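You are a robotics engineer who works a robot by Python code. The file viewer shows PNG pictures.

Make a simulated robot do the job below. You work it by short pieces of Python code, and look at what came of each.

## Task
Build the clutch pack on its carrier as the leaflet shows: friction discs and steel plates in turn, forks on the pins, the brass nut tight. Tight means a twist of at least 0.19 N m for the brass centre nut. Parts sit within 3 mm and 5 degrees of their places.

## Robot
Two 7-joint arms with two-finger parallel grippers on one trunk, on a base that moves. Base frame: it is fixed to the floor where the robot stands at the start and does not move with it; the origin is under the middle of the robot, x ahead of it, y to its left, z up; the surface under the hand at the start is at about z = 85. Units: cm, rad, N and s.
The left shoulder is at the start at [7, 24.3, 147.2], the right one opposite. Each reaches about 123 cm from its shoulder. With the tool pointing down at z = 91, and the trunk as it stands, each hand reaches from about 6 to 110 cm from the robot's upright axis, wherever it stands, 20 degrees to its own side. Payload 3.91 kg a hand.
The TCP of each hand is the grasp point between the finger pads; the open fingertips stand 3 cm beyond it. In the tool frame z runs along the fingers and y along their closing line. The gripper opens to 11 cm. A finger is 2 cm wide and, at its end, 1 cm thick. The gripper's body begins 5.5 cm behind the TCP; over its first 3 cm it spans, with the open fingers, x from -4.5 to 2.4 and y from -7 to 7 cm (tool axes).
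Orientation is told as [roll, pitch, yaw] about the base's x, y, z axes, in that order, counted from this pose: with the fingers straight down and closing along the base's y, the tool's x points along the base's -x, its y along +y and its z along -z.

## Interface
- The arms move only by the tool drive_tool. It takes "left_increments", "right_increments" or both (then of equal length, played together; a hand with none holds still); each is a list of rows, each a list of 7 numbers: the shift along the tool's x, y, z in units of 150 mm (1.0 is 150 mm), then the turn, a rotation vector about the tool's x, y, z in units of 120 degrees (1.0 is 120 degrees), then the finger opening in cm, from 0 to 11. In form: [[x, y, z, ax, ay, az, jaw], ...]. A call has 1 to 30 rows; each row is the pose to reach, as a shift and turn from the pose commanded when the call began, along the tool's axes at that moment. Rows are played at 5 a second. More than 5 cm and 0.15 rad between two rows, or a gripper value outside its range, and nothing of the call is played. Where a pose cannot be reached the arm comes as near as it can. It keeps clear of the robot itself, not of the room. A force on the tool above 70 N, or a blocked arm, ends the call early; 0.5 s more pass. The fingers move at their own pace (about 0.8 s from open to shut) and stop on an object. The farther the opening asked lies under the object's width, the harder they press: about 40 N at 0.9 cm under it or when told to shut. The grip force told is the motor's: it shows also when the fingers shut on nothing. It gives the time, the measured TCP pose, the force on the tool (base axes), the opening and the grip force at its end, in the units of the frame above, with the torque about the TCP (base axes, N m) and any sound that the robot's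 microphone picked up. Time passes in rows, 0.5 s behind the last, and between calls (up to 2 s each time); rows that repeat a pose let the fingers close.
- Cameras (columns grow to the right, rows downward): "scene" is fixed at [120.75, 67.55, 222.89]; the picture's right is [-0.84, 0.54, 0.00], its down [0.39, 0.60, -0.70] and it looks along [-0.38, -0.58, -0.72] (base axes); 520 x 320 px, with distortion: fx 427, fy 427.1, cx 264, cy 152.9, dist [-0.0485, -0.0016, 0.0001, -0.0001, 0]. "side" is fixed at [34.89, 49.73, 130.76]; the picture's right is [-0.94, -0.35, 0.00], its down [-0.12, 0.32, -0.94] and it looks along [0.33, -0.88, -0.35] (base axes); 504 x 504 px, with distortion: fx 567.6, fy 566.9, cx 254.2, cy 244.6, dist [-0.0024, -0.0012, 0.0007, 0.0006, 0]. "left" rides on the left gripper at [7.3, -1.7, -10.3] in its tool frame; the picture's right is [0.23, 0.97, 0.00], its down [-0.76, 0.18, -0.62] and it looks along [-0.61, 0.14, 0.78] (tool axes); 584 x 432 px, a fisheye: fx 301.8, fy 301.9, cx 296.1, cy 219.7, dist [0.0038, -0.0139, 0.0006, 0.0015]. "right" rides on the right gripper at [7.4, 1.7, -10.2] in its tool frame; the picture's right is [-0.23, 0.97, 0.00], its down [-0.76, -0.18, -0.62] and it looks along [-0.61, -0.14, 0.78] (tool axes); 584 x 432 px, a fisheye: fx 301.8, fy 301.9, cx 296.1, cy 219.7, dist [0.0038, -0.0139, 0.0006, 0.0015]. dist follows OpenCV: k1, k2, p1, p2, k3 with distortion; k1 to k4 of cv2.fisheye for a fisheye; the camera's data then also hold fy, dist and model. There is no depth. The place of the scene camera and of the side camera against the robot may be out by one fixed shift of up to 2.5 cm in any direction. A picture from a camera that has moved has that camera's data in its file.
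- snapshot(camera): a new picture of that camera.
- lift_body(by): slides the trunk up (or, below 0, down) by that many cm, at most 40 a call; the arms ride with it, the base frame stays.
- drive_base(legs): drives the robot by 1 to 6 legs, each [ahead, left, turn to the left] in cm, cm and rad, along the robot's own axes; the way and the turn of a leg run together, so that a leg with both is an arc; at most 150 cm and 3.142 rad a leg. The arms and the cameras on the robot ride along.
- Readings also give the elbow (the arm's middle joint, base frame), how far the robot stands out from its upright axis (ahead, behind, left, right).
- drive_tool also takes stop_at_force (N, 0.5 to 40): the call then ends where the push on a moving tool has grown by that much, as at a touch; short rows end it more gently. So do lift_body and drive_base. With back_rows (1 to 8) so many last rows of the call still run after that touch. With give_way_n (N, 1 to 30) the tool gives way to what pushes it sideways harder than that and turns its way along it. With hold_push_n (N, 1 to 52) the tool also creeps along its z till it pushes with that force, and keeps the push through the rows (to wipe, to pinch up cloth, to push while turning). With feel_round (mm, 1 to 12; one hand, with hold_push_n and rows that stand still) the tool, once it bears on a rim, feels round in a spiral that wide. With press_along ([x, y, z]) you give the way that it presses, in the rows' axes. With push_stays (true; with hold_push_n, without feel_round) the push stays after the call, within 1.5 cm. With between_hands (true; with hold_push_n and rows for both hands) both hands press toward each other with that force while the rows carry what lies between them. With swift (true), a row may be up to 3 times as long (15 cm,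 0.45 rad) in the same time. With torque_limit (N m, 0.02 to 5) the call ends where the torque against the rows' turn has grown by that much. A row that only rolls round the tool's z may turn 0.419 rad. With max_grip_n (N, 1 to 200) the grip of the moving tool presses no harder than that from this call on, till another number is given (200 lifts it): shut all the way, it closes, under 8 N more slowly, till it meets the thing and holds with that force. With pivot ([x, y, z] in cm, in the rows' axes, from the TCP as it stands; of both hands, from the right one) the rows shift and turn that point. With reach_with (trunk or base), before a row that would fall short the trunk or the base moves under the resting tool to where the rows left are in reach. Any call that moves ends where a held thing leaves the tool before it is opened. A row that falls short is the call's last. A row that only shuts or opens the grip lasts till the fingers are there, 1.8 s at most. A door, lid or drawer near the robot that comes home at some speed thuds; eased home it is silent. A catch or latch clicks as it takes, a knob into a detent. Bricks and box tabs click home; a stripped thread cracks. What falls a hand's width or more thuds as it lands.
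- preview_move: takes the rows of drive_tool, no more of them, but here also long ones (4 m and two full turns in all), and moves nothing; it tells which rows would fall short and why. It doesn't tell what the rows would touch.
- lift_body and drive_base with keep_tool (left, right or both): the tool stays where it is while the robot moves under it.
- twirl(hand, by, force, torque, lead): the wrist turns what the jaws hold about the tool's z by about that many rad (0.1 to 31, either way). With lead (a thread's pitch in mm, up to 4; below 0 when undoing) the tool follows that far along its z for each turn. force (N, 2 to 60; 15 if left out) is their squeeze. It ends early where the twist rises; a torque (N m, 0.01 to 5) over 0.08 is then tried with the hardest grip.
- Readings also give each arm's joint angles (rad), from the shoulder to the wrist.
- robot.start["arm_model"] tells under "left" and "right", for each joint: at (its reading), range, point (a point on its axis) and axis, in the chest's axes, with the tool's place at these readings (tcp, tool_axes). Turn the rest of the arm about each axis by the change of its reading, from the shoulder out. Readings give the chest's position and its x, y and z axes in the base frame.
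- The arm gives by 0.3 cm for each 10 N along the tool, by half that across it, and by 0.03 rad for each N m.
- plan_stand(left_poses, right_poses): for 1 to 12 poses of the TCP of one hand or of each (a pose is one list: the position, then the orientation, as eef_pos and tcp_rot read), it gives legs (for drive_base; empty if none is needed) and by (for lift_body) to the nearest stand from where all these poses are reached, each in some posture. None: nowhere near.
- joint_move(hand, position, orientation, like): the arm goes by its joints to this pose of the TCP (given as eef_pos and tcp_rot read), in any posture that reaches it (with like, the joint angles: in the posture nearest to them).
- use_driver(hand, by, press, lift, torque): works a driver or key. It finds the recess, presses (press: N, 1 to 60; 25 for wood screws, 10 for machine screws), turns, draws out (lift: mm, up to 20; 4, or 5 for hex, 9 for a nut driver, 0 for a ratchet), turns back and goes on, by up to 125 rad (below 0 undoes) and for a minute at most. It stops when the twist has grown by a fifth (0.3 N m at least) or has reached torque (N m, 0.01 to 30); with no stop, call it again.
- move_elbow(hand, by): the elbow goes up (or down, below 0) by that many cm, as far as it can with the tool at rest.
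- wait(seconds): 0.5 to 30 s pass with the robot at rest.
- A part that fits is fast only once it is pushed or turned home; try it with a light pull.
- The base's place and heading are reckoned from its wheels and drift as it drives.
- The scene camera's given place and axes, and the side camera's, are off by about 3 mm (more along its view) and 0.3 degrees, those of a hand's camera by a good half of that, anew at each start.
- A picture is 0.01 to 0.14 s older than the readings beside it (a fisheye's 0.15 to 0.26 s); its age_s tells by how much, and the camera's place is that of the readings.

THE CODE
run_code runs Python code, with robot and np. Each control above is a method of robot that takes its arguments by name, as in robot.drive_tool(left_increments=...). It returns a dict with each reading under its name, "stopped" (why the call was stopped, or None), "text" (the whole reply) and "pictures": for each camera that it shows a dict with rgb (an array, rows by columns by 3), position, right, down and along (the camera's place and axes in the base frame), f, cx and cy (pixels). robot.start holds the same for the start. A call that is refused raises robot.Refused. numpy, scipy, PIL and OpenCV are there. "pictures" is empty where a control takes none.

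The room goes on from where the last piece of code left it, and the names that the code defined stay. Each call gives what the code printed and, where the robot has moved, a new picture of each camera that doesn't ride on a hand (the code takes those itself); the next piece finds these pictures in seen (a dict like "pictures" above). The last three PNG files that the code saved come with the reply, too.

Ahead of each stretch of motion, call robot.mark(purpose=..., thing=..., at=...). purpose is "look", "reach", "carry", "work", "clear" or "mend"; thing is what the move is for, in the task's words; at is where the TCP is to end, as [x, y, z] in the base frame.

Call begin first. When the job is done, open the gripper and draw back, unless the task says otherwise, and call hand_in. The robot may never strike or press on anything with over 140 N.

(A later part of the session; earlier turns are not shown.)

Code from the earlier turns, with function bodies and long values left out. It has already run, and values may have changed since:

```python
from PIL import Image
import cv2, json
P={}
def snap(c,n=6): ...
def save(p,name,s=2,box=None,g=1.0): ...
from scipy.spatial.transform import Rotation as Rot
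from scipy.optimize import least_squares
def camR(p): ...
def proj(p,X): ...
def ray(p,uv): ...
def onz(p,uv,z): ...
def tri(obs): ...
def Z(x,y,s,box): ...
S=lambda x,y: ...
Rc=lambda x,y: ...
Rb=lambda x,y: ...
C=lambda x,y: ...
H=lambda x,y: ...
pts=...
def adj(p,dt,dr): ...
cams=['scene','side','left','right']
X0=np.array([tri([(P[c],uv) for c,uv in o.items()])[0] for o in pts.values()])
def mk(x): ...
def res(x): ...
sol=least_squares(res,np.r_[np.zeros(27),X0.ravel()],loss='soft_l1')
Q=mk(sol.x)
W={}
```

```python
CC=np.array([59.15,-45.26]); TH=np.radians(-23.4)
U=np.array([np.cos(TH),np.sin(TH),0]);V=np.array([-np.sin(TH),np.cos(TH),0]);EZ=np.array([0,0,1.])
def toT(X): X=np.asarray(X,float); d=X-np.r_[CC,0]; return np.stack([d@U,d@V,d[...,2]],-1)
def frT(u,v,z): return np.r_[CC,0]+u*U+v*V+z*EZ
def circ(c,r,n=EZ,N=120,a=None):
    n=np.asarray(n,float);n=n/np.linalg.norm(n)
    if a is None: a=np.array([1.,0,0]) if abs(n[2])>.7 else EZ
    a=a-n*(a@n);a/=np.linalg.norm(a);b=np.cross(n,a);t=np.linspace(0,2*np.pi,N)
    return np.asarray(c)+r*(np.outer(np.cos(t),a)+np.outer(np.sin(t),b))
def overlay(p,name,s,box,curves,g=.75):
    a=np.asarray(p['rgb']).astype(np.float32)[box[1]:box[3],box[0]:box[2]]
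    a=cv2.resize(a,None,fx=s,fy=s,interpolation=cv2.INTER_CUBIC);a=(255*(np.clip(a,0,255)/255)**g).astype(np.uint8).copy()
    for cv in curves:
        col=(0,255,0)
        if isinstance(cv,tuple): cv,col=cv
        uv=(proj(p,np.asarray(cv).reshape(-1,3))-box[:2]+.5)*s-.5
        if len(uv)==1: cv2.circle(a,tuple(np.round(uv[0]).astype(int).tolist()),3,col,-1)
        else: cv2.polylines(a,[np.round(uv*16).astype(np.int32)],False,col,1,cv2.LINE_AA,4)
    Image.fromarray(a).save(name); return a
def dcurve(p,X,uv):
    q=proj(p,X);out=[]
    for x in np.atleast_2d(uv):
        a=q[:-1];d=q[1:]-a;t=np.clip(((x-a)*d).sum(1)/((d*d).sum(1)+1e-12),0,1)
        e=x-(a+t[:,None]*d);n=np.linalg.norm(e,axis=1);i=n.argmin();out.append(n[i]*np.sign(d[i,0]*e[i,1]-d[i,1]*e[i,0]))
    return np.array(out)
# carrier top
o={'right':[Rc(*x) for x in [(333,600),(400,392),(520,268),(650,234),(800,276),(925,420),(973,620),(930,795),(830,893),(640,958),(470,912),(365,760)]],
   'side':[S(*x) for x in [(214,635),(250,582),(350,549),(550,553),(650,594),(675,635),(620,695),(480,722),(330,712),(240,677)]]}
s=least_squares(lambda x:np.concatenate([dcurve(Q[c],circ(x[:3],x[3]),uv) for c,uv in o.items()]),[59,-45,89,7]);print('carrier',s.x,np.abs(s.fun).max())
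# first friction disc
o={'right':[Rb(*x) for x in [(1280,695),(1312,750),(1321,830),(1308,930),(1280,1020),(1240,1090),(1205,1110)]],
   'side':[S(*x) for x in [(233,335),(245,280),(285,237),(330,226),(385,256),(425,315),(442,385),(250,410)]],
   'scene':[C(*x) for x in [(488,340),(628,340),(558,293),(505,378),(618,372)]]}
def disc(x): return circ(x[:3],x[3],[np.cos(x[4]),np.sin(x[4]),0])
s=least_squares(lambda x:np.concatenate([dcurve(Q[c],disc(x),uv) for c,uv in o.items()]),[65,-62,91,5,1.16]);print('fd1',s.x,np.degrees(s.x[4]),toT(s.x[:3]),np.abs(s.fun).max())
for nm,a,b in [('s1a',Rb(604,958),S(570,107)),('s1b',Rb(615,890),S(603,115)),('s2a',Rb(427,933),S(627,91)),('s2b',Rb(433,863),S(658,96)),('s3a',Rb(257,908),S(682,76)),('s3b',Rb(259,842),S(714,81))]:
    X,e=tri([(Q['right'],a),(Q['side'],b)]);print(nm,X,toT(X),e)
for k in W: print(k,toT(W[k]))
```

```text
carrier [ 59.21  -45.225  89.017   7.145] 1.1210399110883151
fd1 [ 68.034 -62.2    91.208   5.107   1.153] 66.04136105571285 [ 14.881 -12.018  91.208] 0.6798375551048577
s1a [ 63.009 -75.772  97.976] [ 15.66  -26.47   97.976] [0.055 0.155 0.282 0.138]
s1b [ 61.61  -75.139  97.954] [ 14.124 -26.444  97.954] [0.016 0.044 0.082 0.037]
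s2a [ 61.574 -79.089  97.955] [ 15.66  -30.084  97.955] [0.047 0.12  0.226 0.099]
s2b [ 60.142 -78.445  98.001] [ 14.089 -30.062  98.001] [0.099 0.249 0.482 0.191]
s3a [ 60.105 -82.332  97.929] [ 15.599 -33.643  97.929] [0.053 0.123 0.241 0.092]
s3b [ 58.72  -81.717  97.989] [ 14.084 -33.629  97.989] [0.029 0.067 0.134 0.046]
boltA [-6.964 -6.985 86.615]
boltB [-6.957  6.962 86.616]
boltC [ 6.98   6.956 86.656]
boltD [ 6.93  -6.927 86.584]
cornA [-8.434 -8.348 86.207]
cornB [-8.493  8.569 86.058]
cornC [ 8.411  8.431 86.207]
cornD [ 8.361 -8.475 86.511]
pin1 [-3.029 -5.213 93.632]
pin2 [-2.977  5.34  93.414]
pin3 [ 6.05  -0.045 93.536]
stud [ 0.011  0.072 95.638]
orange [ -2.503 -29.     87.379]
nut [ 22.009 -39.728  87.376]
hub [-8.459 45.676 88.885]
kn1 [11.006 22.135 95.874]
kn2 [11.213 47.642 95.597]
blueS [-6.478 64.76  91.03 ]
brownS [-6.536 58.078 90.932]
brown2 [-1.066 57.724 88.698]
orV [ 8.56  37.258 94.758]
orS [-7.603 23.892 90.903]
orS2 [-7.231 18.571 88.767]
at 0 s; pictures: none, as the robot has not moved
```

```python
Sh=lambda x,y:Z(x,y,14,(85,372)); Lh=lambda x,y:Z(x,y,14,(295,0))
o={'side':[Sh(*x) for x in [(228,335),(280,245),(400,190),(540,170),(660,200),(720,270),(680,355),(580,428),(430,463),(300,432)]],
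   'left':[Lh(*x) for x in [(256,8),(290,100),(380,185),(530,226),(680,180),(760,95),(790,8)]],
   'scene':[C(*x) for x in [(980,990),(1055,990),(1017,958),(1017,1020)]]}
o2={'side':[Sh(*x) for x in [(330,335),(450,400),(560,372),(624,295)]],
   'left':[Lh(*x) for x in [(357,8),(420,100),(530,135),(640,92),(692,8)]]}
s=least_squares(lambda x:np.concatenate([dcurve(Q[c],circ(x[:3],x[3]),uv) for c,uv in o.items()]+[dcurve(Q[c],circ(x[:3],x[4]),uv) for c,uv in o2.items()]),[69.5,0,89,2,1.2]);print('hub',s.x,np.abs(s.fun).max())
HUB=s.x[:3]
for uv in [(252,75),(483,246),(757,153)]:
    d=onz(Q['left'],Lh(*uv),HUB[2]-.1)-HUB;print(np.hypot(*d[:2]),np.degrees(np.arctan2(d[1],d[0])))
for uv in [(243,432),(502,478),(715,352),(710,208),(455,168),(232,275)]:
    d=onz(Q['side'],Sh(*uv),HUB[2]-.1)-HUB;print(np.hypot(*d[:2]),np.degrees(np.arctan2(d[1],d[0])))
Sl=lambda x,y:Z(x,y,6,(85,105))
for nm,ob in {'leafTL':dict(side=Sl(50,172),scene=C(103,484)),'leafTR':dict(side=Sl(946,47),scene=C(142,53)),'leafBR':dict(right=H(536,366),scene=C(411,298)),'leafBL':dict(left=H(106,222),scene=C(425,717))}.items():
    X,e=tri([(Q[c],uv) for c,uv in ob.items()]);print(nm,X,toT(X),e)
for uv in [(305,10),(298,200),(312,400)]: print('table end',toT(onz(Q['right'],H(*uv),85)))
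print(toT(onz(Q['side'],[483,244],85)),toT(onz(Q['side'],[278,194],85)))
print('floor/wall',toT(onz(Q['scene'],[283,190],0)),toT(onz(Q['scene'],[380,181],0)))
save(P['side'],'a.png',6,(0,0,140,230),0.55)
save(P['side'],'b.png',10,(320,0,440,120),0.55)
save(P['scene'],'c.png',3,None,0.6)
```

```text
hub [69.617 -0.005 88.899  2.128  1.322] 0.7838675697473594
2.3085335749968903 -53.75540166216026
2.3394570836323023 6.83896260563428
2.3742871605264746 67.8627345141493
2.292874651927634 65.39247134426327
2.394517796674257 128.83157608659124
2.2668721406414525 -172.0551885236608
2.4046790464073924 -115.69883885960186
2.405284424538368 -52.46692389020263
2.403078841612455 4.3366644436572654
leafTL [104.074 -46.696 111.667] [ 41.799  16.523 111.667] [-0.293  0.289  0.132 -0.717]
leafTR [ 87.082 -85.085 111.755] [ 41.451 -25.456 111.755] [-0.2    0.186  0.163 -0.437]
leafBR [ 73.337 -78.806  85.816] [ 26.342 -25.153  85.816] [ 0.012 -0.022 -0.058 -0.034]
leafBL [ 90.018 -40.659  85.726] [26.502 16.481 85.726] [ 0.146  0.011 -0.078 -0.3  ]
table end [ -1.806 -46.815  85.   ]
table end [ 13.932 -46.787  85.   ]
table end [ 34.165 -46.727  85.   ]
[-14.389 -46.713  85.   ] [ 48.52  -47.101  85.   ]
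floor/wall [-31.283 -48.803   0.   ] [-98.076 -45.48    0.   ]
at 0 s; pictures: a.png, b.png, c.png
```

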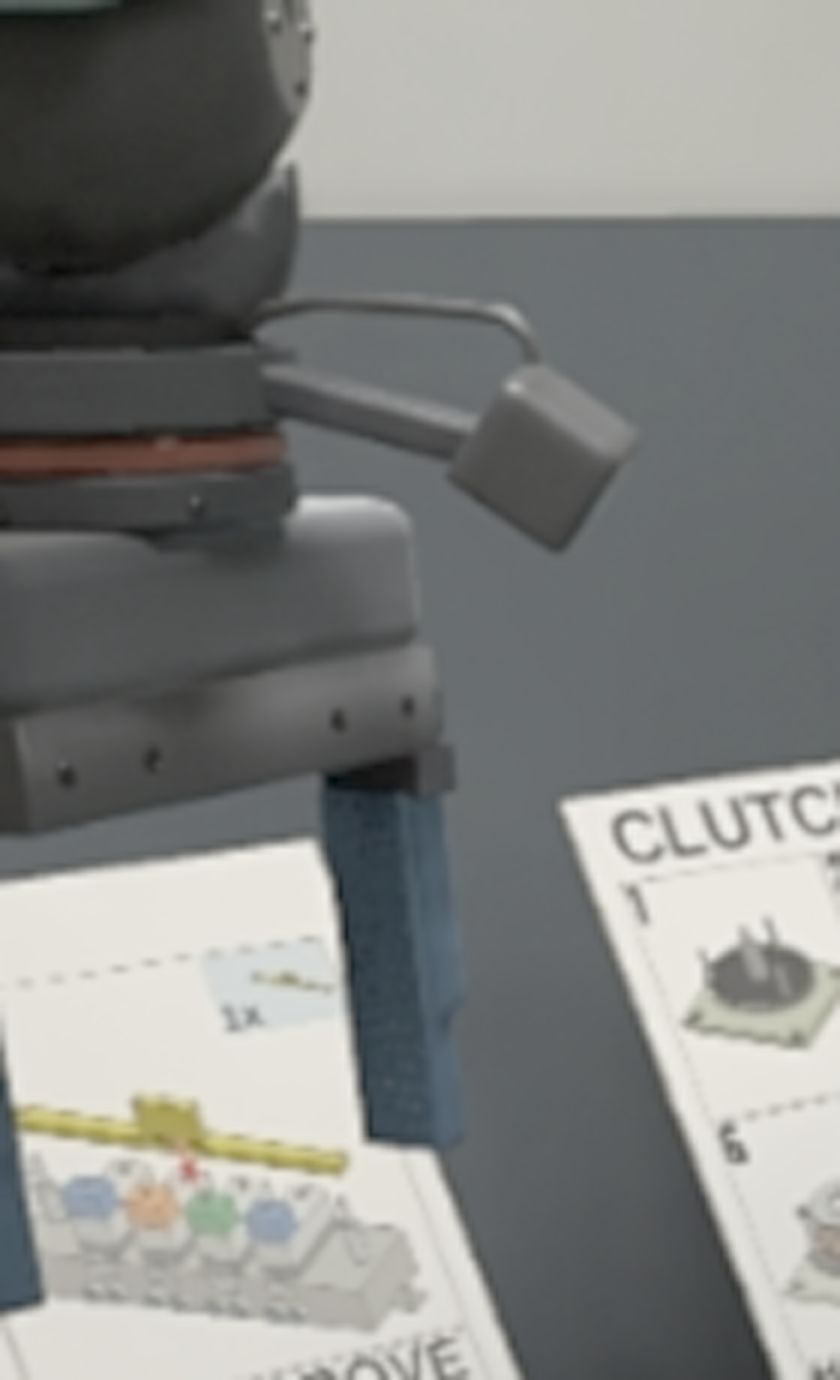

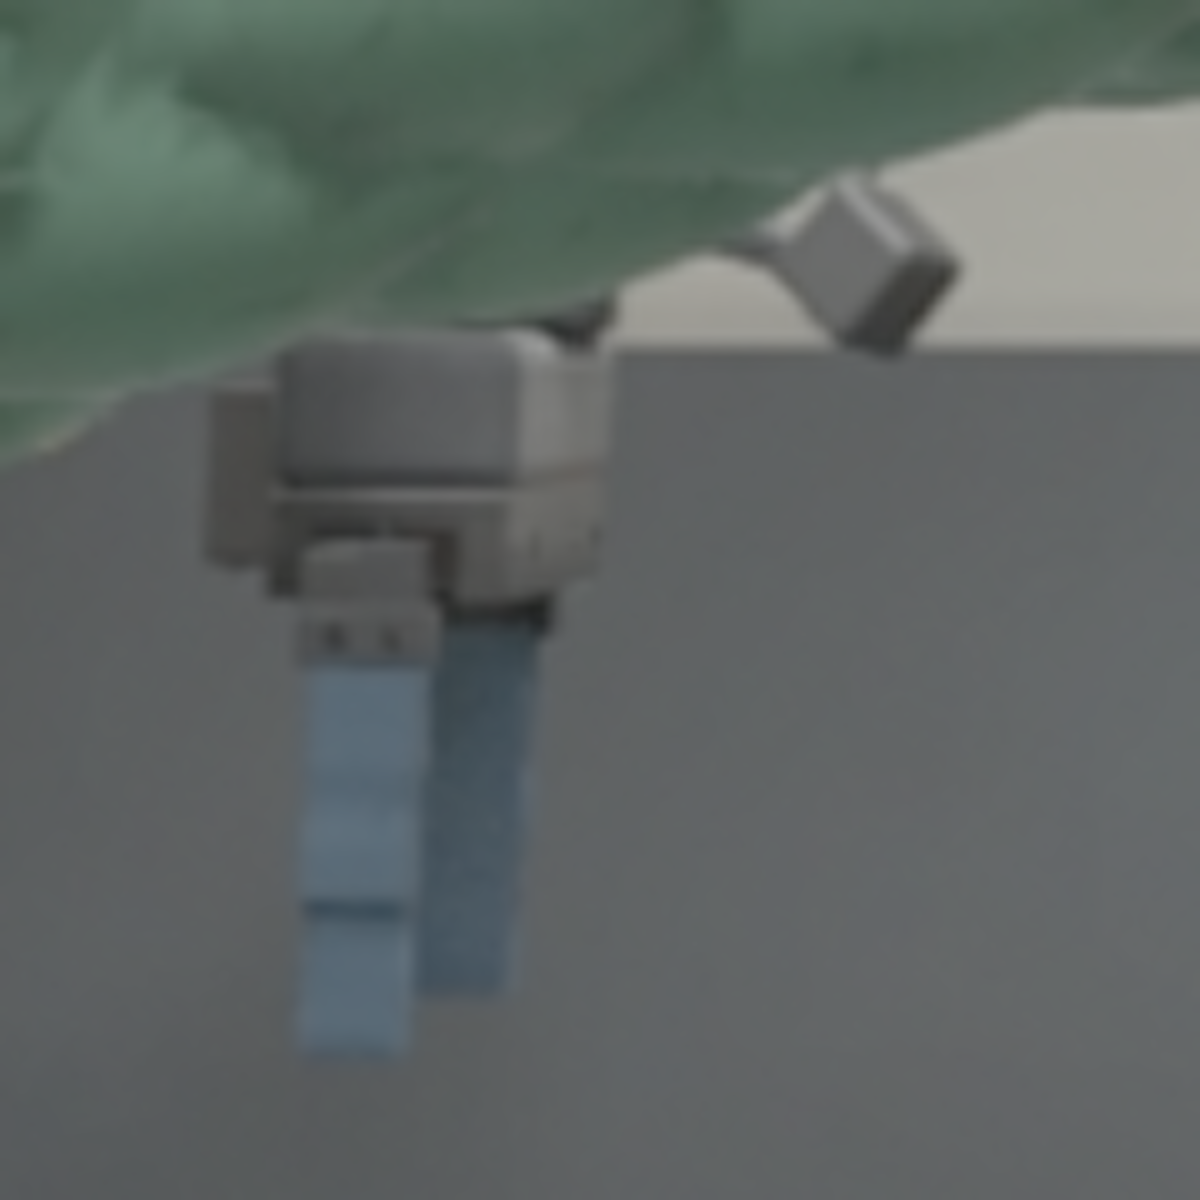

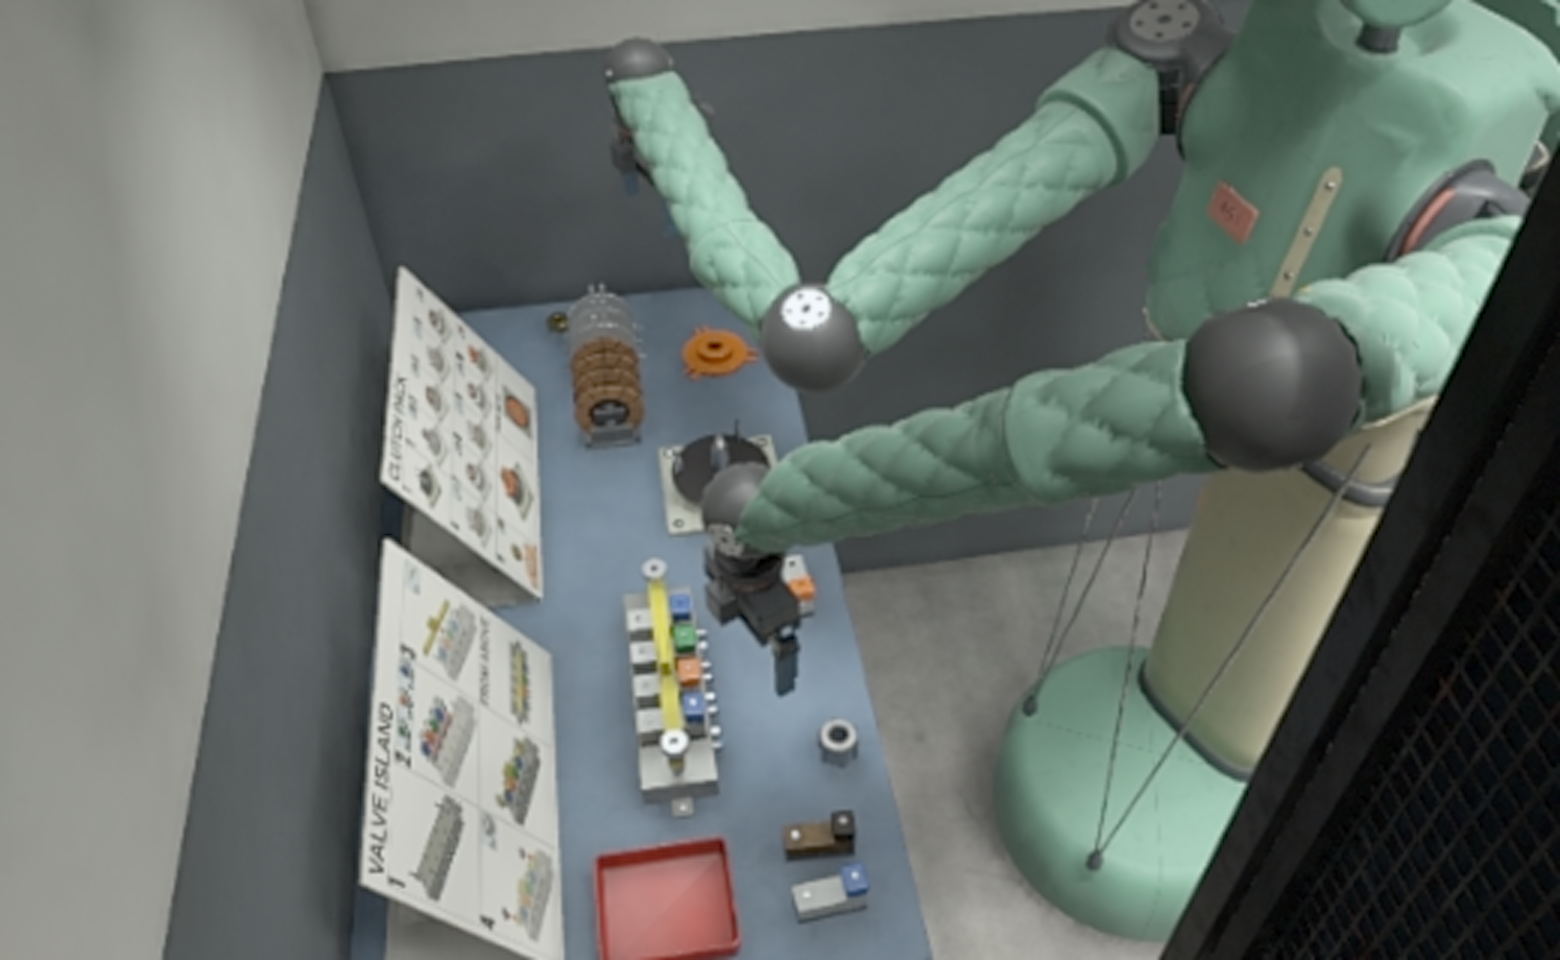

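```python
def rect(p,c,ax,ay,half=7,n=700,g=.6):
    t=np.linspace(-half,half,n);a,b=np.meshgrid(t,-t)
    X=np.asarray(c)+a[...,None]*ax+b[...,None]*ay
    uv=proj(p,X).astype(np.float32)
    im=cv2.remap(np.asarray(p['rgb']).astype(np.float32),uv[...,0],uv[...,1],cv2.INTER_CUBIC)
    return (255*(np.clip(im,0,255)/255)**g).astype(np.uint8).copy()
def rings(im,half,rs,spokes=None,col=(0,255,0)):
    n=im.shape[0];k=(n-1)/2/half;c=(n-1)/2
    for r in rs: cv2.circle(im,(int(c*16),int(c*16)),int(r*k*16),col,1,cv2.LINE_AA,4)
    for a in (spokes or []):
        a=np.radians(a);cv2.line(im,(int(c*16),int(c*16)),(int((c+c*np.cos(a))*16),int((c-c*np.sin(a))*16)),(255,255,0),1,cv2.LINE_AA,4)
    return im
c=frT(14.88,-11.85,91.22)
Image.fromarray(np.hstack([rings(rect(Q[k],c,-U,EZ),7,[5.1]) for k in ['side','scene']])).save('a.png')
cur=[circ(frT(0,0,89.0),7.1),circ(frT(0,0,89.0),1.1),circ(frT(0,0,94.),1.1),circ(frT(0,0,95.6),.4)]
for a in (0,120,240):
    a=np.radians(a)
    for z in (89,93): cur.append(circ(frT(6.08*np.cos(a),6.08*np.sin(a),z),.4))
overlay(Q['right'],'b.png',8,(380,0,530,145),cur)
overlay(Q['side'],'c.png',14,(260,225,350,300),cur)
```

```text
at 0 s; pictures: a.png, b.png, c.png
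```

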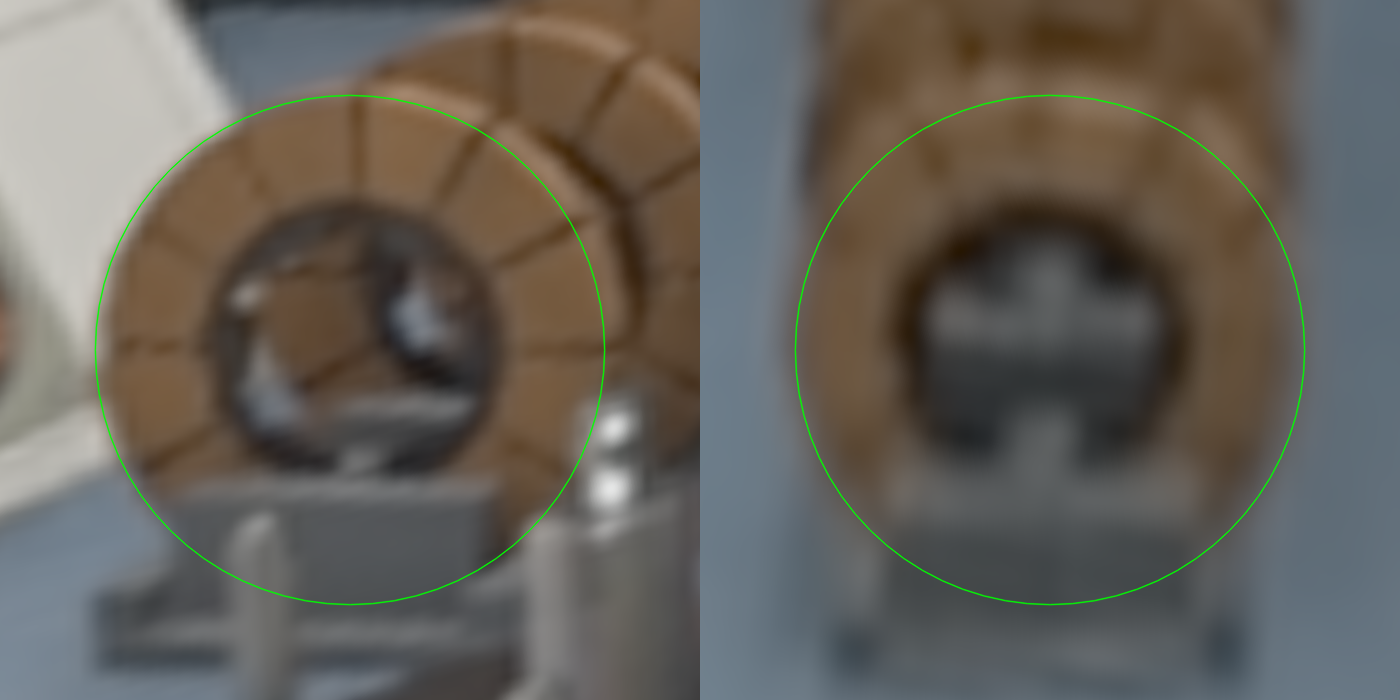

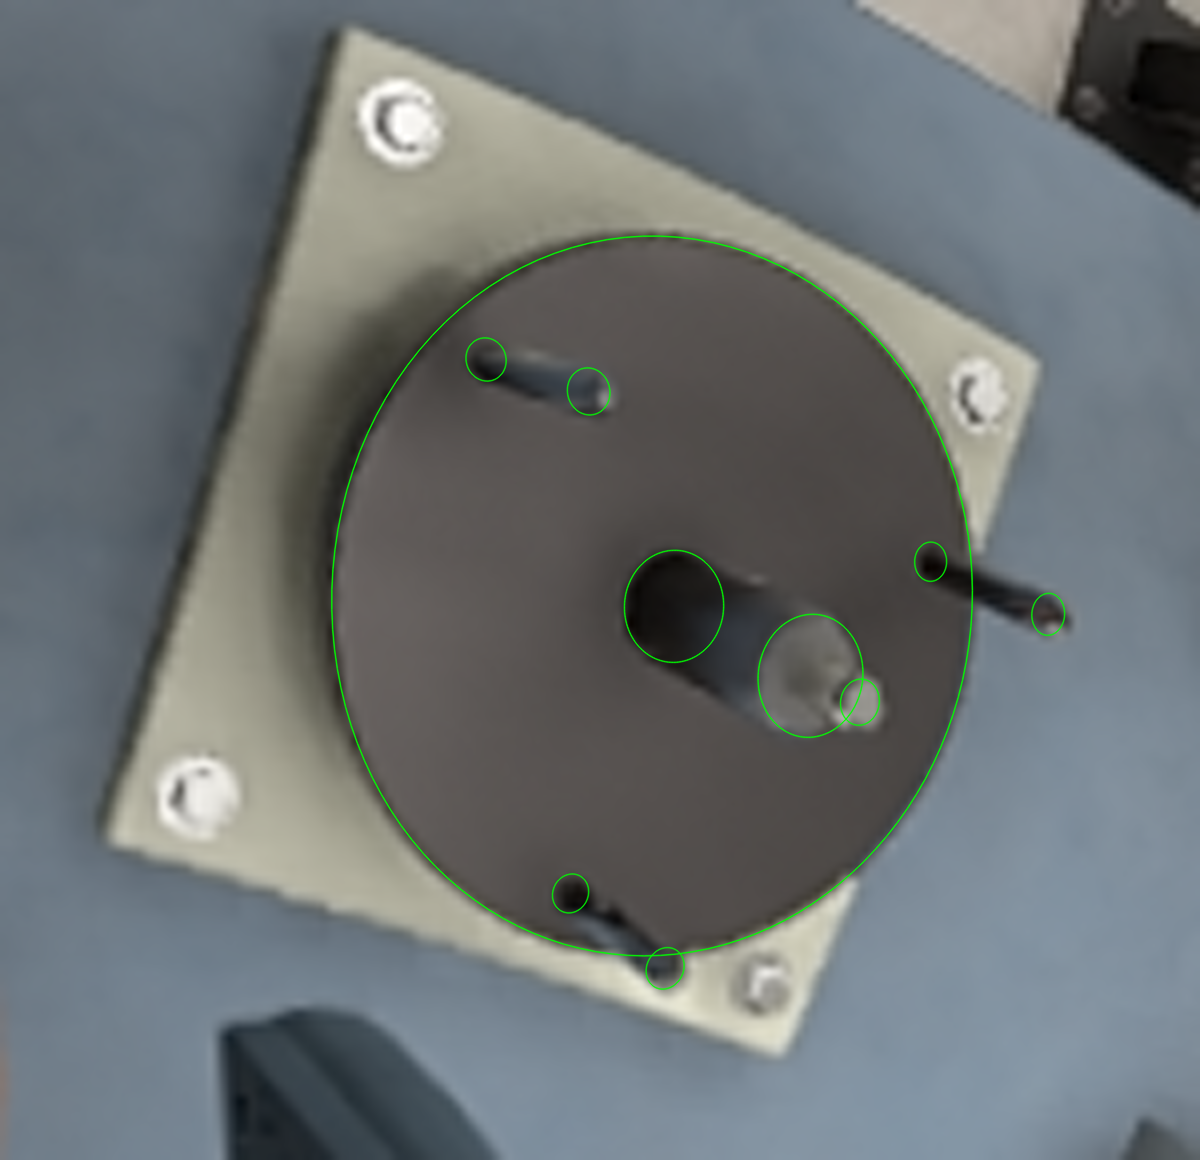

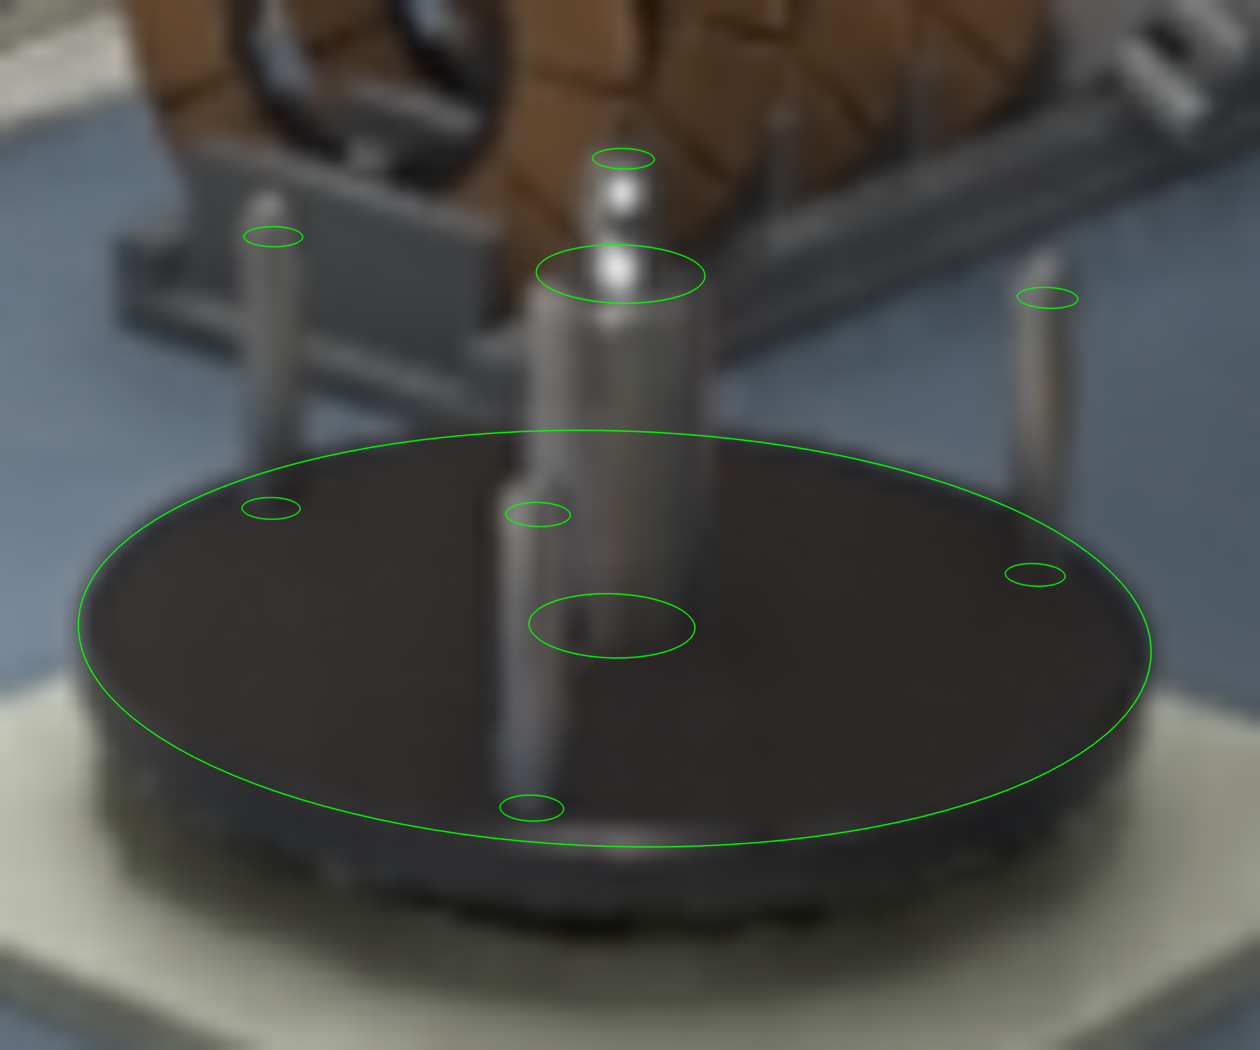

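```python
R0=np.diag([-1.,1,-1])
def e2R(e): return Rot.from_euler('xyz',e).as_matrix()@R0
def R2e(R): return Rot.from_matrix(R@R0).as_euler('xyz')
AM=robot.start['arm_model']; ST=dict(robot.start)
def fk(h,q,st=None):
    st=st or ST; m=AM[h];R=np.eye(3);t=np.zeros(3);pts=[]
    for i in range(7):
        p=np.array(m['point'][i]);a=np.array(m['axis'][i]);a=a/np.linalg.norm(a)
        pts.append(R@p+t)
        Ri=cv2.Rodrigues(a*(q[i]-m['at'][i]))[0]
        t=R@(p-Ri@p)+t;R=R@Ri
    Cx=np.array(st['chest axes']).T;c=np.array(st['chest position'])
    return Cx@(R@m['tcp']+t)+c, Cx@R@np.array(m['tool_axes']).T, np.array(pts)@Cx.T+c
for h in ('left','right'): print(fk(h,ST[h+'_joint angles'])[:2])
def Rzx(z,x):
    z=np.array(z,float);z/=np.linalg.norm(z);x=np.array(x,float);x=x-z*(x@z);x/=np.linalg.norm(x);return np.c_[x,np.cross(z,x),z]
def az(a): a=np.radians(a);return np.array([np.cos(a),np.sin(a),0])
def ik(h,p,R,q0,w=1e-3):
    lo,hi=np.array(AM[h]['range']).T
    def f(q):
        a,b,_=fk(h,q);return np.r_[(a-p)/10,cv2.Rodrigues(b@R.T)[0].ravel()*3,w*(q-q0)]
    s=least_squares(f,np.clip(q0,lo+.02,hi-.02),bounds=(lo+.01,hi-.01),max_nfev=60)
    return s.x,np.linalg.norm(s.fun[:6])
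def poses(al):
    a=np.radians(al);out={}
    b=np.sin(a)*V+np.cos(a)*EZ;R=Rzx(-b,V)
    out['F1']=(frT(14.85,-12.1,91.2)+2.4*b,R);out['S3']=(frT(14.85,-33.65,91.2)+2.4*b,R)
    b=np.sin(a)*EZ+np.cos(a)*az(-143.4);R=Rzx(-b,EZ)
    out['put']=(frT(0,0,90.3)+2.4*b,R)
    return out
rng=np.random.default_rng(0)
for k,(p,R) in poses(28).items():
    print(k,p,R2e(R));L=[]
    lo,hi=np.array(AM['right']['range']).T
    for i in range(40):
        q,e=ik('right',p,R,rng.uniform(lo,hi))
        if e<.01: L.append(np.r_[toT(fk('right',q)[2][3]),q])
    L=np.array(L);print(L[np.argsort(L[:,2])].round(2))
```

```text
(array([ 78.82 ,  -1.501, 115.723]), array([[-1.   , -0.   ,  0.01 ],
       [-0.001,  1.   , -0.003],
       [-0.01 , -0.003, -1.   ]]))
(array([ 53.797, -69.316, 120.8  ]), array([[-1.   , -0.001,  0.012],
       [-0.001,  1.   , -0.   ],
       [-0.012, -0.   , -1.   ]]))
F1 [ 68.421 -61.228  93.319] [ 0.    -0.489 -1.979]
[[-30.98  16.72 102.88   0.56  -0.17   0.84   1.53   2.18   1.56  -2.04]
 [-30.01  19.49 104.7    0.61  -0.22   0.93   1.53  -1.04  -1.5    1.06]
 [-29.82 -24.24 105.81   0.27   0.63  -0.15   1.53   0.2   -1.93   1.96]
 [-26.66 -29.97 111.96   0.33   0.8   -0.4    1.53   0.45  -1.87   2.16]
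 [-23.22 -33.41 118.6    0.47   0.95  -0.69   1.53  -2.48   1.77  -0.83]
 [-21.55 -34.35 121.83   0.56   1.    -0.85   1.53   0.75  -1.72   2.37]
 [-21.46 -34.38 121.99   0.56   1.    -0.85   1.53  -2.38   1.72  -0.77]
 [-20.33 -34.76 124.16   0.64   1.03  -0.97   1.53   0.82  -1.68   2.41]
 [-19.6  -34.9  125.56   0.69   1.05  -1.06   1.53  -2.29   1.65  -0.7 ]
 [-18.73  31.44 126.1    1.16  -0.35   1.73   1.53   1.56   0.93  -2.24]
 [-18.06 -34.96 128.51   0.82   1.08  -1.24   1.53  -2.22   1.6   -0.66]
 [-17.68 -34.92 129.24   0.85   1.08  -1.29   1.53  -2.2    1.58  -0.65]
 [-17.23 -34.86 130.1    0.89   1.09  -1.35   1.53   0.96  -1.57   2.51]
 [-14.03 -33.51 136.21   1.2    1.09  -1.77   1.53   1.1   -1.44   2.58]
 [-10.96  27.63 141.05   1.5   -0.22   2.22   1.53  -2.05  -0.56   1.03]
 [ -8.99  24.93 144.86   1.57  -0.15   2.35   1.53   0.88   0.47  -1.99]
 [ -8.58 -27.12 146.54   1.64   0.95  -2.45   1.53   1.36  -1.16   2.68]
 [ -7.58  22.34 147.6    1.63  -0.09   2.44   1.53   0.66   0.41  -1.84]
 [ -7.76 -25.54 148.08   1.68   0.91  -2.54   1.53   1.41  -1.12   2.69]
 [ -7.2   21.52 148.34   1.64  -0.07   2.47   1.53   0.59   0.4   -1.79]
 [ -6.53  19.91 149.67   1.67  -0.04   2.52   1.53  -2.7   -0.37   1.46]]
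S3 [ 59.862 -81.006  93.319] [ 0.    -0.489 -1.979]
[[-31.73  -8.64  99.47   0.33   0.26   0.67   1.43  -0.48  -1.68   1.16]
 [-31.08  -6.71  99.56   0.36   0.23   0.72   1.43  -0.53  -1.66   1.12]
 [-32.65 -11.83  99.59   0.29   0.32   0.6    1.43   2.75   1.71  -1.91]
 [-33.04 -13.32  99.75   0.27   0.34   0.57   1.43  -0.35  -1.73   1.26]
 [-28.69  -0.79 100.6    0.46   0.14   0.86   1.43  -0.69  -1.58   1.01]
 [-23.1    8.73 105.61   0.66   0.01   1.15   1.43  -0.96  -1.39   0.83]
 [-19.59  12.72 109.96   0.79  -0.04   1.32   1.43   2.04   1.26  -2.39]
 [-18.45  13.75 111.53   0.84  -0.05   1.38   1.43  -1.14  -1.22   0.73]
 [-18.37  13.8  111.64   0.84  -0.05   1.38   1.43   1.99   1.21  -2.42]
 [-33.26 -37.01 113.47   0.1    0.89  -0.04   1.43   0.42  -1.7    1.87]
 [-16.46  15.21 114.47   0.91  -0.06   1.48   1.43  -1.22  -1.14   0.69]
 [ -9.91  16.89 126.     1.18  -0.04   1.82   1.43  -1.5   -0.85   0.62]
 [-28.09 -43.02 126.94   0.3    1.19  -0.61   1.43  -2.34   1.51  -0.99]
 [-27.97 -43.07 127.22   0.31   1.19  -0.62   1.43   0.81  -1.5    2.16]
 [ -9.08  16.67 127.72   1.22  -0.03   1.87   1.43   1.6    0.81  -2.52]
 [-27.61 -43.18 127.97   0.33   1.21  -0.67   1.43   0.83  -1.49   2.17]
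 [-22.97 -42.83 136.64   0.9    1.31  -1.46   1.43  -2.1    1.32  -0.84]
 [-21.83 -42.34 138.52   1.08   1.31  -1.69   1.43  -2.06   1.27  -0.82]
 [-20.5  -41.58 140.63   1.27   1.29  -1.94   1.43  -2.     1.22  -0.79]
 [-19.61 -40.97 141.97   1.38   1.28  -2.09   1.43  -1.97   1.19  -0.78]
 [ -3.63  10.26 141.99   1.52   0.14   2.27   1.43   1.1    0.46  -2.39]
 [-18.82 -40.36 143.11   1.47   1.26  -2.21   1.43  -1.94   1.16  -0.76]
 [-18.59 -40.17 143.45   1.49   1.26  -2.24   1.43   1.21  -1.15   2.38]
 [-18.39 -40.01 143.73   1.51   1.25  -2.27   1.43   1.22  -1.14   2.39]
 [ -3.05   8.28 144.28   1.56   0.18   2.34   1.44  -2.2   -0.4    0.84]
 [-16.23 -37.92 146.63   1.68   1.19  -2.53   1.43   1.3   -1.05   2.42]]
put [ 57.449 -46.523  91.427] [ 0.     1.082 -2.503]
[[-56.76  -1.73  93.04  -0.06  -0.04   0.71   1.87   1.05  -1.48   1.87]
 [-56.31  -0.36  93.05  -0.04  -0.06   0.73   1.87   1.03  -1.51   1.86]
 [-56.18   0.02  93.06  -0.04  -0.07   0.74   1.87   1.03  -1.52   1.85]
 [-58.34  -8.12  93.49  -0.14   0.06   0.6    1.87   1.14  -1.36   1.94]
 [-58.51  -9.12  93.63  -0.15   0.08   0.59   1.87  -1.99   1.34  -1.2 ]
 [-59.08 -13.62  94.5   -0.2    0.15   0.52   1.87   1.2   -1.25   1.98]
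 [-50.4   11.93  95.04   0.16  -0.24   0.99   1.87   0.83  -1.74   1.68]
 [-38.13  24.56 103.28   0.54  -0.38   1.42   1.87   0.44  -1.99   1.34]
 [-37.56  24.92 103.73   0.56  -0.38   1.44   1.87   0.43  -2.     1.32]
 [-55.94 -34.48 104.29  -0.37   0.59   0.2    1.87   1.47  -0.77   2.12]
 [-52.79 -39.8  109.13  -0.4    0.74   0.09   1.87  -1.58   0.6   -1.01]
 [-52.48 -40.21 109.57  -0.4    0.75   0.08   1.87   1.58  -0.59   2.13]
 [-43.08 -47.05 121.14  -0.36   1.07  -0.22   1.87  -1.17   0.25  -1.18]
 [-38.67 -48.   125.85  -0.27   1.19  -0.41   1.87  -0.63   0.13  -1.63]
 [-13.68  25.55 127.39   1.23  -0.2    2.23   1.87   2.71   2.    -2.62]
 [-13.52  25.44 127.58   1.24  -0.2    2.23   1.87   2.71   1.99  -2.63]
 [-36.19 -48.08 128.35  -0.17   1.26  -0.56   1.87  -0.     0.11  -2.22]
 [-12.21  24.44 129.21   1.27  -0.17   2.27   1.87   2.65   1.97  -2.68]
 [-34.07 -47.91 130.41  -0.05   1.3   -0.72   1.87   0.55   0.13  -2.73]
 [-32.5  -47.64 131.9    0.07   1.33  -0.88   1.87   0.83   0.16  -2.98]
 [-30.72 -47.2  133.54   0.25   1.36  -1.09   1.87  -2.11  -0.2   -0.02]
 [-28.26 -46.36 135.73   0.57   1.38  -1.46   1.87  -1.93  -0.26  -0.15]
 [-28.22 -46.34 135.76   0.58   1.38  -1.47   1.87   1.22   0.26   2.99]
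 [-27.64 -46.1  136.26   0.66   1.38  -1.56   1.87  -1.89  -0.28  -0.17]
 [ -7.    18.3  136.37   1.42  -0.02   2.46   1.87   2.43   1.84  -2.87]
 [-25.62 -45.14 137.98   0.94   1.37  -1.88   1.87  -1.8   -0.34  -0.23]
 [-25.4  -45.02 138.16   0.97   1.37  -1.91   1.87  -1.79  -0.34  -0.23]
 [-23.69 -44.03 139.55   1.17   1.35  -2.15   1.87  -1.73  -0.39  -0.26]
 [-23.18 -43.71 139.95   1.22   1.34  -2.21   1.87   1.42   0.41   2.88]
 [-19.81 -41.23 142.54   1.48   1.27  -2.54   1.87  -1.63  -0.51  -0.29]]
at 0 s; pictures: none, as the robot has not moved
```

```python
AL=28
def pickR(al=None):
    a=np.radians(al or AL);b=np.sin(a)*V+np.cos(a)*EZ;return Rzx(-b,V)
def putR(al=None,azi=-143.4):
    a=np.radians(al or AL);b=np.sin(a)*EZ+np.cos(a)*az(azi);return Rzx(-b,EZ)
q0=np.array(ST['right_joint angles'])
for pw,guess in [(frT(13,-28,112),[.5,.3,.6,1.5,-.5,-1.8,1.2]),(frT(13,-28,112),[.4,.95,-.3,1.5,.6,-1.8,2.1]),(frT(13,-28,112),[.9,0,1.2,1.5,-1,-1.6,.9])]:
    q1,e=ik('right',pw,pickR(),np.array(guess));print(q1,e)
    for t in np.linspace(0,1,9):
        p,R,pt=fk('right',q0+(q1-q0)*t);print(round(t,2),toT(p+3*R[:,2]).round(1),'wr',toT(pt[5]).round(1),'el',toT(pt[3]).round(1))
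print(robot.plan_stand(right_poses=[list(np.r_[p,R2e(R)]) for p,R in poses(28).values()]+[list(np.r_[frT(22,-39.7,88.5),R2e(Rzx(-EZ,V))])]))
```

```text
[ 0.527  0.158  0.74   1.711 -0.752 -1.908  0.869] 1.7134913036108538e-07
0.0 [  4.7 -24.2 117.8] wr [  4.4 -24.3 139.8] el [-10.2  23.1 132.8]
0.12 [  0.5 -38.1 122.7] wr [  5.3 -25.3 139.9] el [-10.7  20.7 128.1]
0.25 [  0.9 -46.4 134.5] wr [  6.3 -25.8 139.8] el [-11.6  18.1 123.7]
0.38 [  8.  -46.7 145.8] wr [  7.4 -25.7 139.4] el [-13.   15.4 119.4]
0.5 [ 19.3 -41.  149.4] wr [  8.7 -25.1 138.6] el [-14.7  12.6 115.4]
0.62 [ 28.8 -34.1 142.6] wr [ 10.  -24.1 137.2] el [-16.9   9.6 111.7]
0.75 [ 31.1 -30.  129.2] wr [ 11.2 -22.7 135.1] el [-19.4   6.5 108.3]
0.88 [ 24.7 -29.4 116.3] wr [ 12.3 -21.  132.3] el [-22.2   3.3 105.4]
1.0 [ 13.  -29.4 109.4] wr [ 13.  -19.1 128.8] el [-25.3   0.  102.8]
[ 0.171  1.208 -0.197  1.711  0.799 -1.876  2.108] 2.1743259934696205e-07
0.0 [  4.7 -24.2 117.8] wr [  4.4 -24.3 139.8] el [-10.2  23.1 132.8]
0.12 [  1.9 -45.4 129.6] wr [  3.4 -30.6 145.8] el [ -8.7  13.9 126.4]
0.25 [  0.8 -55.  150.5] wr [  3.1 -33.1 152. ] el [ -9.2   4.2 121. ]
0.38 [  5.5 -49.2 170.6] wr [  4.3 -32.1 156.7] el [-11.4  -5.7 117.2]
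0.5 [ 16.  -32.4 178.2] wr [  6.9 -28.5 158.6] el [-14.7 -15.4 115.4]
0.62 [ 26.9 -15.3 168.1] wr [ 10.3 -23.7 156.4] el [-18.8 -24.4 115.6]
0.75 [ 31.4  -8.1 145.1] wr [ 13.2 -19.4 150. ] el [-23.  -32.6 118. ]
0.88 [ 25.9 -14.5 121.7] wr [ 14.4 -17.5 140.2] el [-26.8 -39.5 122.3]
1.0 [ 13.  -29.4 109.4] wr [ 13.  -19.1 128.8] el [-29.9 -44.8 128.3]
[ 0.773 -0.044  1.031  1.711 -1.071 -1.636  0.656] 8.836063219199182e-08
0.0 [  4.7 -24.2 117.8] wr [  4.4 -24.3 139.8] el [-10.2  23.1 132.8]
0.12 [  0.1 -35.8 121.3] wr [  5.6 -24.2 139.2] el [-10.8  22.1 129.6]
0.25 [ -0.1 -43.5 130.9] wr [  6.7 -24.  138.4] el [-11.6  21.1 126.5]
0.38 [  6.2 -45.3 140.5] wr [  7.9 -23.6 137.4] el [-12.5  19.9 123.4]
0.5 [ 16.7 -42.1 144. ] wr [  9.1 -22.9 136.2] el [-13.7  18.8 120.5]
0.62 [ 26.  -36.9 138.7] wr [ 10.2 -22.2 134.8] el [-15.   17.5 117.6]
0.75 [ 29.  -32.9 127.3] wr [ 11.2 -21.3 133.1] el [-16.5  16.2 114.9]
0.88 [ 23.8 -31.  115.8] wr [ 12.2 -20.2 131.1] el [-18.2  14.8 112.3]
1.0 [ 13.  -29.4 109.4] wr [ 13.  -19.1 128.8] el [-20.   13.4 109.8]
{'stopped': None, 'text': 'legs: [[7.5, -7.5, 0.0]]\nby: -10.0', 'legs': [[7.5, -7.5, 0.0]], 'by': -10.0, 'pictures': {}}
at 0 s; pictures: scene, side
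```

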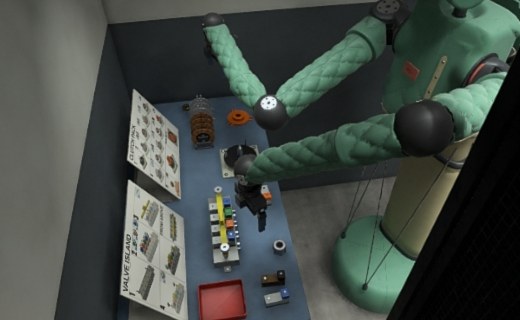

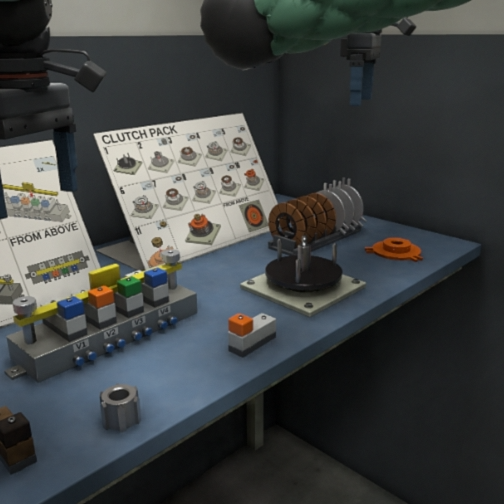

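```python
HP=np.array([[0,6.5,3],[0,-6.5,3],[2.4,7,-5.5],[2.4,-7,-5.5],[-4.5,4,-5.5],[-4.5,-4,-5.5],[10,2,-11],[8,2,-13.5],[7,2,-9]])
def segd(a,b,c,d,n=12):
    t=np.linspace(0,1,n)[:,None];A=a+(b-a)*t;B=c+(d-c)*t
    return np.linalg.norm(A[:,None]-B[None],axis=2).min()
def evalq(q1,vb=False):
    ps=[];vm=0
    for t in np.linspace(0,1,13):
        p,R,pt=fk('right',q0+(q1-q0)*t);ps.append(p);v=min(toT(HP@R.T+p)[:,1].min(),toT(pt[3])[1]-6.5);vm=min(vm,v)
        if vb: print(round(t,2),toT(p).round(1),round(v,1),'wr',toT(pt[5]).round(1),'el',toT(pt[3]).round(1))
    ps=np.array(ps);d=ps[-1]-ps[0];t=np.clip((ps-ps[0])@d/(d@d),0,1);dev=np.linalg.norm(ps-ps[0]-t[:,None]*d,axis=1).max()
    cl=min(segd(pt[3],pt[5],frT(0,0,90),frT(0,0,122)),segd(pt[5],p,frT(0,0,90),frT(0,0,122)),segd(pt[3],pt[5],frT(0,0,115),frT(-27,35,140)),segd(pt[3],pt[5],frT(0,0,105),frT(-8,45,105)))
    ang=np.linalg.norm(cv2.Rodrigues(R@pickR().T)[0])
    L=np.linalg.norm(np.diff(ps,axis=0),axis=1).sum()+np.linalg.norm(p-frT(14.85,-7,101))
    c=L+20*ang+10*max(0,-41-vm)+10*max(0,dev-17.5)+10*max(0,17-cl)+10*max(0,106-ps[:,2].min())
    return (c,L,ang,vm,dev,cl) if vb else c
from scipy.optimize import differential_evolution
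s=differential_evolution(evalq,[(-.5,1.2),(-.25,1),(-.5,1.3),(1,2.3),(-1.5,2),(-1.85,-.45),(0,2.6)],maxiter=40,popsize=12,seed=1,polish=False)
print(s.x,evalq(s.x,True));p,R,_=fk('right',s.x);print(p,R)
```

```text
0.0 [  4.6 -24.2 120.8] -31.6 wr [  4.4 -24.3 139.8] el [-10.2  23.1 132.8]
0.08 [  4.7 -28.  118.7] -34.1 wr [  4.7 -23.5 137.1] el [-11.8  22.9 128.1]
0.17 [  5.  -31.5 117.4] -37.2 wr [  4.8 -22.8 134.3] el [-13.8  22.5 123.6]
0.25 [  5.6 -34.3 116.8] -39.2 wr [  4.8 -22.  131.3] el [-16.1  21.9 119.3]
0.33 [  6.5 -36.2 116.6] -40.1 wr [  4.5 -21.2 128.1] el [-18.8  21.2 115.3]
0.42 [  7.6 -37.2 116.7] -39.9 wr [  4.  -20.4 124.7] el [-21.9  20.4 111.5]
0.5 [  8.8 -37.2 116.7] -41.4 wr [  3.3 -19.6 121.2] el [-25.2  19.4 108. ]
0.58 [ 10.  -36.1 116.4] -41.4 wr [  2.2 -18.8 117.6] el [-28.9  18.4 104.9]
0.67 [ 11.  -34.  115.7] -39.9 wr [  0.8 -18.1 113.9] el [-32.8  17.2 102.1]
0.75 [ 11.6 -31.  114.3] -37.1 wr [ -1.  -17.4 110.1] el [-36.8  15.9  99.7]
0.83 [ 11.5 -27.4 112.3] -33.0 wr [ -3.1 -16.8 106.3] el [-41.1  14.6  97.7]
0.92 [ 10.5 -23.3 109.7] -28.1 wr [ -5.6 -16.3 102.5] el [-45.6  13.2  96.2]
1.0 [  8.5 -19.  106.6] -23.9 wr [ -8.5 -15.8  98.8] el [-50.1  11.7  95. ]
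[ 0.167 -0.235  0.979  1.824  1.953 -0.493  0.068] (np.float64(101.37335993038224), np.float64(52.650384849070754), np.float64(2.2220592563981505), np.float64(-41.42817899533485), np.float64(14.20601325280499), np.float64(17.12949911955576))
[ 59.441 -66.04  106.616] [[ 0.265 -0.597  0.757]
 [ 0.816 -0.28  -0.506]
 [ 0.514  0.752  0.413]]
at 0 s; pictures: none, as the robot has not moved
```

```python
def tiltR(tilt,aziT):
    return putR(90-tilt,aziT-23.4)
pl,Rl,ptl=fk('left',ST['left_joint angles']); off=np.array(ST['left_eef_pos'])-pl
LP=np.vstack([HP@Rl.T+pl,np.linspace(ptl[5],ptl[3],10),np.linspace(ptl[5],pl,5)])+off
for azi in (240,180):
  Rh=tiltR(31,azi)
  for pw in [frT(-9,40,99),frT(-9,30,103),frT(-9,20,106)]:
    for guess in ([.2,.1,-.1,1.8,.8,-1.7,2],[.4,-.25,.5,1.8,.3,-1.9,2],[.3,.5,-.7,1.8,1.2,-1.5,2.5]):
        q1,e=ik('right',pw,Rh,np.array(guess))
        ps=[];vm=0;cl=99;zm=999
        for t in np.linspace(0,1,21):
            p,R,pt=fk('right',q0+(q1-q0)*t);ps.append(p);hp=HP@R.T+p;vm=min(vm,toT(hp)[:,1].min());cl=min(cl,np.linalg.norm(np.vstack([hp,pt[5]])[:,None]-LP[None],axis=2).min())
        ps=np.array(ps);d=ps[-1]-ps[0];t=np.clip((ps-ps[0])@d/(d@d),0,1);dev=np.linalg.norm(ps-ps[0]-t[:,None]*d,axis=1).max()
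        print(azi,toT(pw),q1.round(2),round(e,3),'el',toT(pt[3]).round(0),'vm %.1f cl %.1f dev %.1f'%(vm,cl,dev))
```

```text
240 [-9. 40. 99.] [ 0.05 -0.24 -0.1   2.    0.06 -1.61  2.57] 0.0 el [-56.  13.  95.] vm -40.3 cl 3.0 dev 38.2
240 [-9. 40. 99.] [ 0.04 -0.33 -0.03  2.   -0.01 -1.61  2.47] 0.0 el [-58.  17.  96.] vm -39.6 cl 2.8 dev 36.1
240 [-9. 40. 99.] [ 0.13  0.13 -0.37  2.    0.29 -1.54  2.97] 0.0 el [-44.  -2.  94.] vm -43.0 cl 3.2 dev 48.0
240 [ -9.  30. 103.] [ 0.03 -0.18  0.02  2.16  0.16 -1.75  2.51] 0.0 el [-55.  10.  94.] vm -42.1 cl 9.9 dev 35.9
240 [ -9.  30. 103.] [ 0.04 -0.31  0.11  2.16  0.07 -1.77  2.36] 0.0 el [-58.  16.  96.] vm -41.0 cl 10.6 dev 33.2
240 [ -9.  30. 103.] [ 0.07  0.22 -0.23  2.16  0.41 -1.63  2.92] 0.0 el [-45.  -8.  95.] vm -45.1 cl 7.0 dev 45.2
240 [ -9.  20. 106.] [ 0.01 -0.07  0.15  2.27  0.32 -1.86  2.49] 0.0 el [-54.   3.  93.] vm -44.2 cl 17.9 dev 34.2
240 [ -9.  20. 106.] [ 0.09 -0.39  0.36  2.27  0.07 -1.93  2.13] 0.0 el [-57.  20.  97.] vm -41.4 cl 19.9 dev 28.5
240 [ -9.  20. 106.] [-0.    0.38 -0.11  2.27  0.59 -1.64  2.94] 0.0 el [-45. -18.  97.] vm -47.6 cl 15.3 dev 43.8
180 [-9. 40. 99.] [ 0.   -0.39 -0.02  2.04 -0.4  -1.48  2.99] 1.293 el [-61.  19.  97.] vm -39.2 cl 6.6 dev 33.8
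180 [-9. 40. 99.] [ 0.   -0.39 -0.02  2.04 -0.4  -1.48  2.99] 1.293 el [-61.  19.  97.] vm -39.2 cl 6.6 dev 33.8
180 [-9. 40. 99.] [ 0.   -0.39 -0.02  2.04 -0.4  -1.48  2.99] 1.293 el [-61.  19.  97.] vm -39.2 cl 6.6 dev 33.8
180 [ -9.  30. 103.] [ 0.   -0.39  0.05  2.18 -0.44 -1.59  2.99] 0.846 el [-61.  19.  97.] vm -40.0 cl 11.2 dev 32.1
180 [ -9.  30. 103.] [ 0.   -0.39  0.05  2.18 -0.44 -1.59  2.99] 0.846 el [-61.  19.  97.] vm -40.0 cl 11.2 dev 32.1
180 [ -9.  30. 103.] [ 0.   -0.39  0.05  2.18 -0.44 -1.59  2.99] 0.846 el [-61.  19.  97.] vm -40.0 cl 11.2 dev 32.1
180 [ -9.  20. 106.] [ 0.01 -0.39  0.17  2.3  -0.42 -1.66  2.99] 0.377 el [-61.  19.  97.] vm -40.8 cl 18.5 dev 29.9
180 [ -9.  20. 106.] [ 0.01 -0.39  0.17  2.3  -0.42 -1.66  2.99] 0.377 el [-61.  19.  97.] vm -40.8 cl 18.5 dev 29.9
180 [ -9.  20. 106.] [ 0.01 -0.39  0.17  2.3  -0.42 -1.66  2.99] 0.377 el [-61.  19.  97.] vm -40.8 cl 18.5 dev 29.9
at 0 s; pictures: none, as the robot has not moved
```

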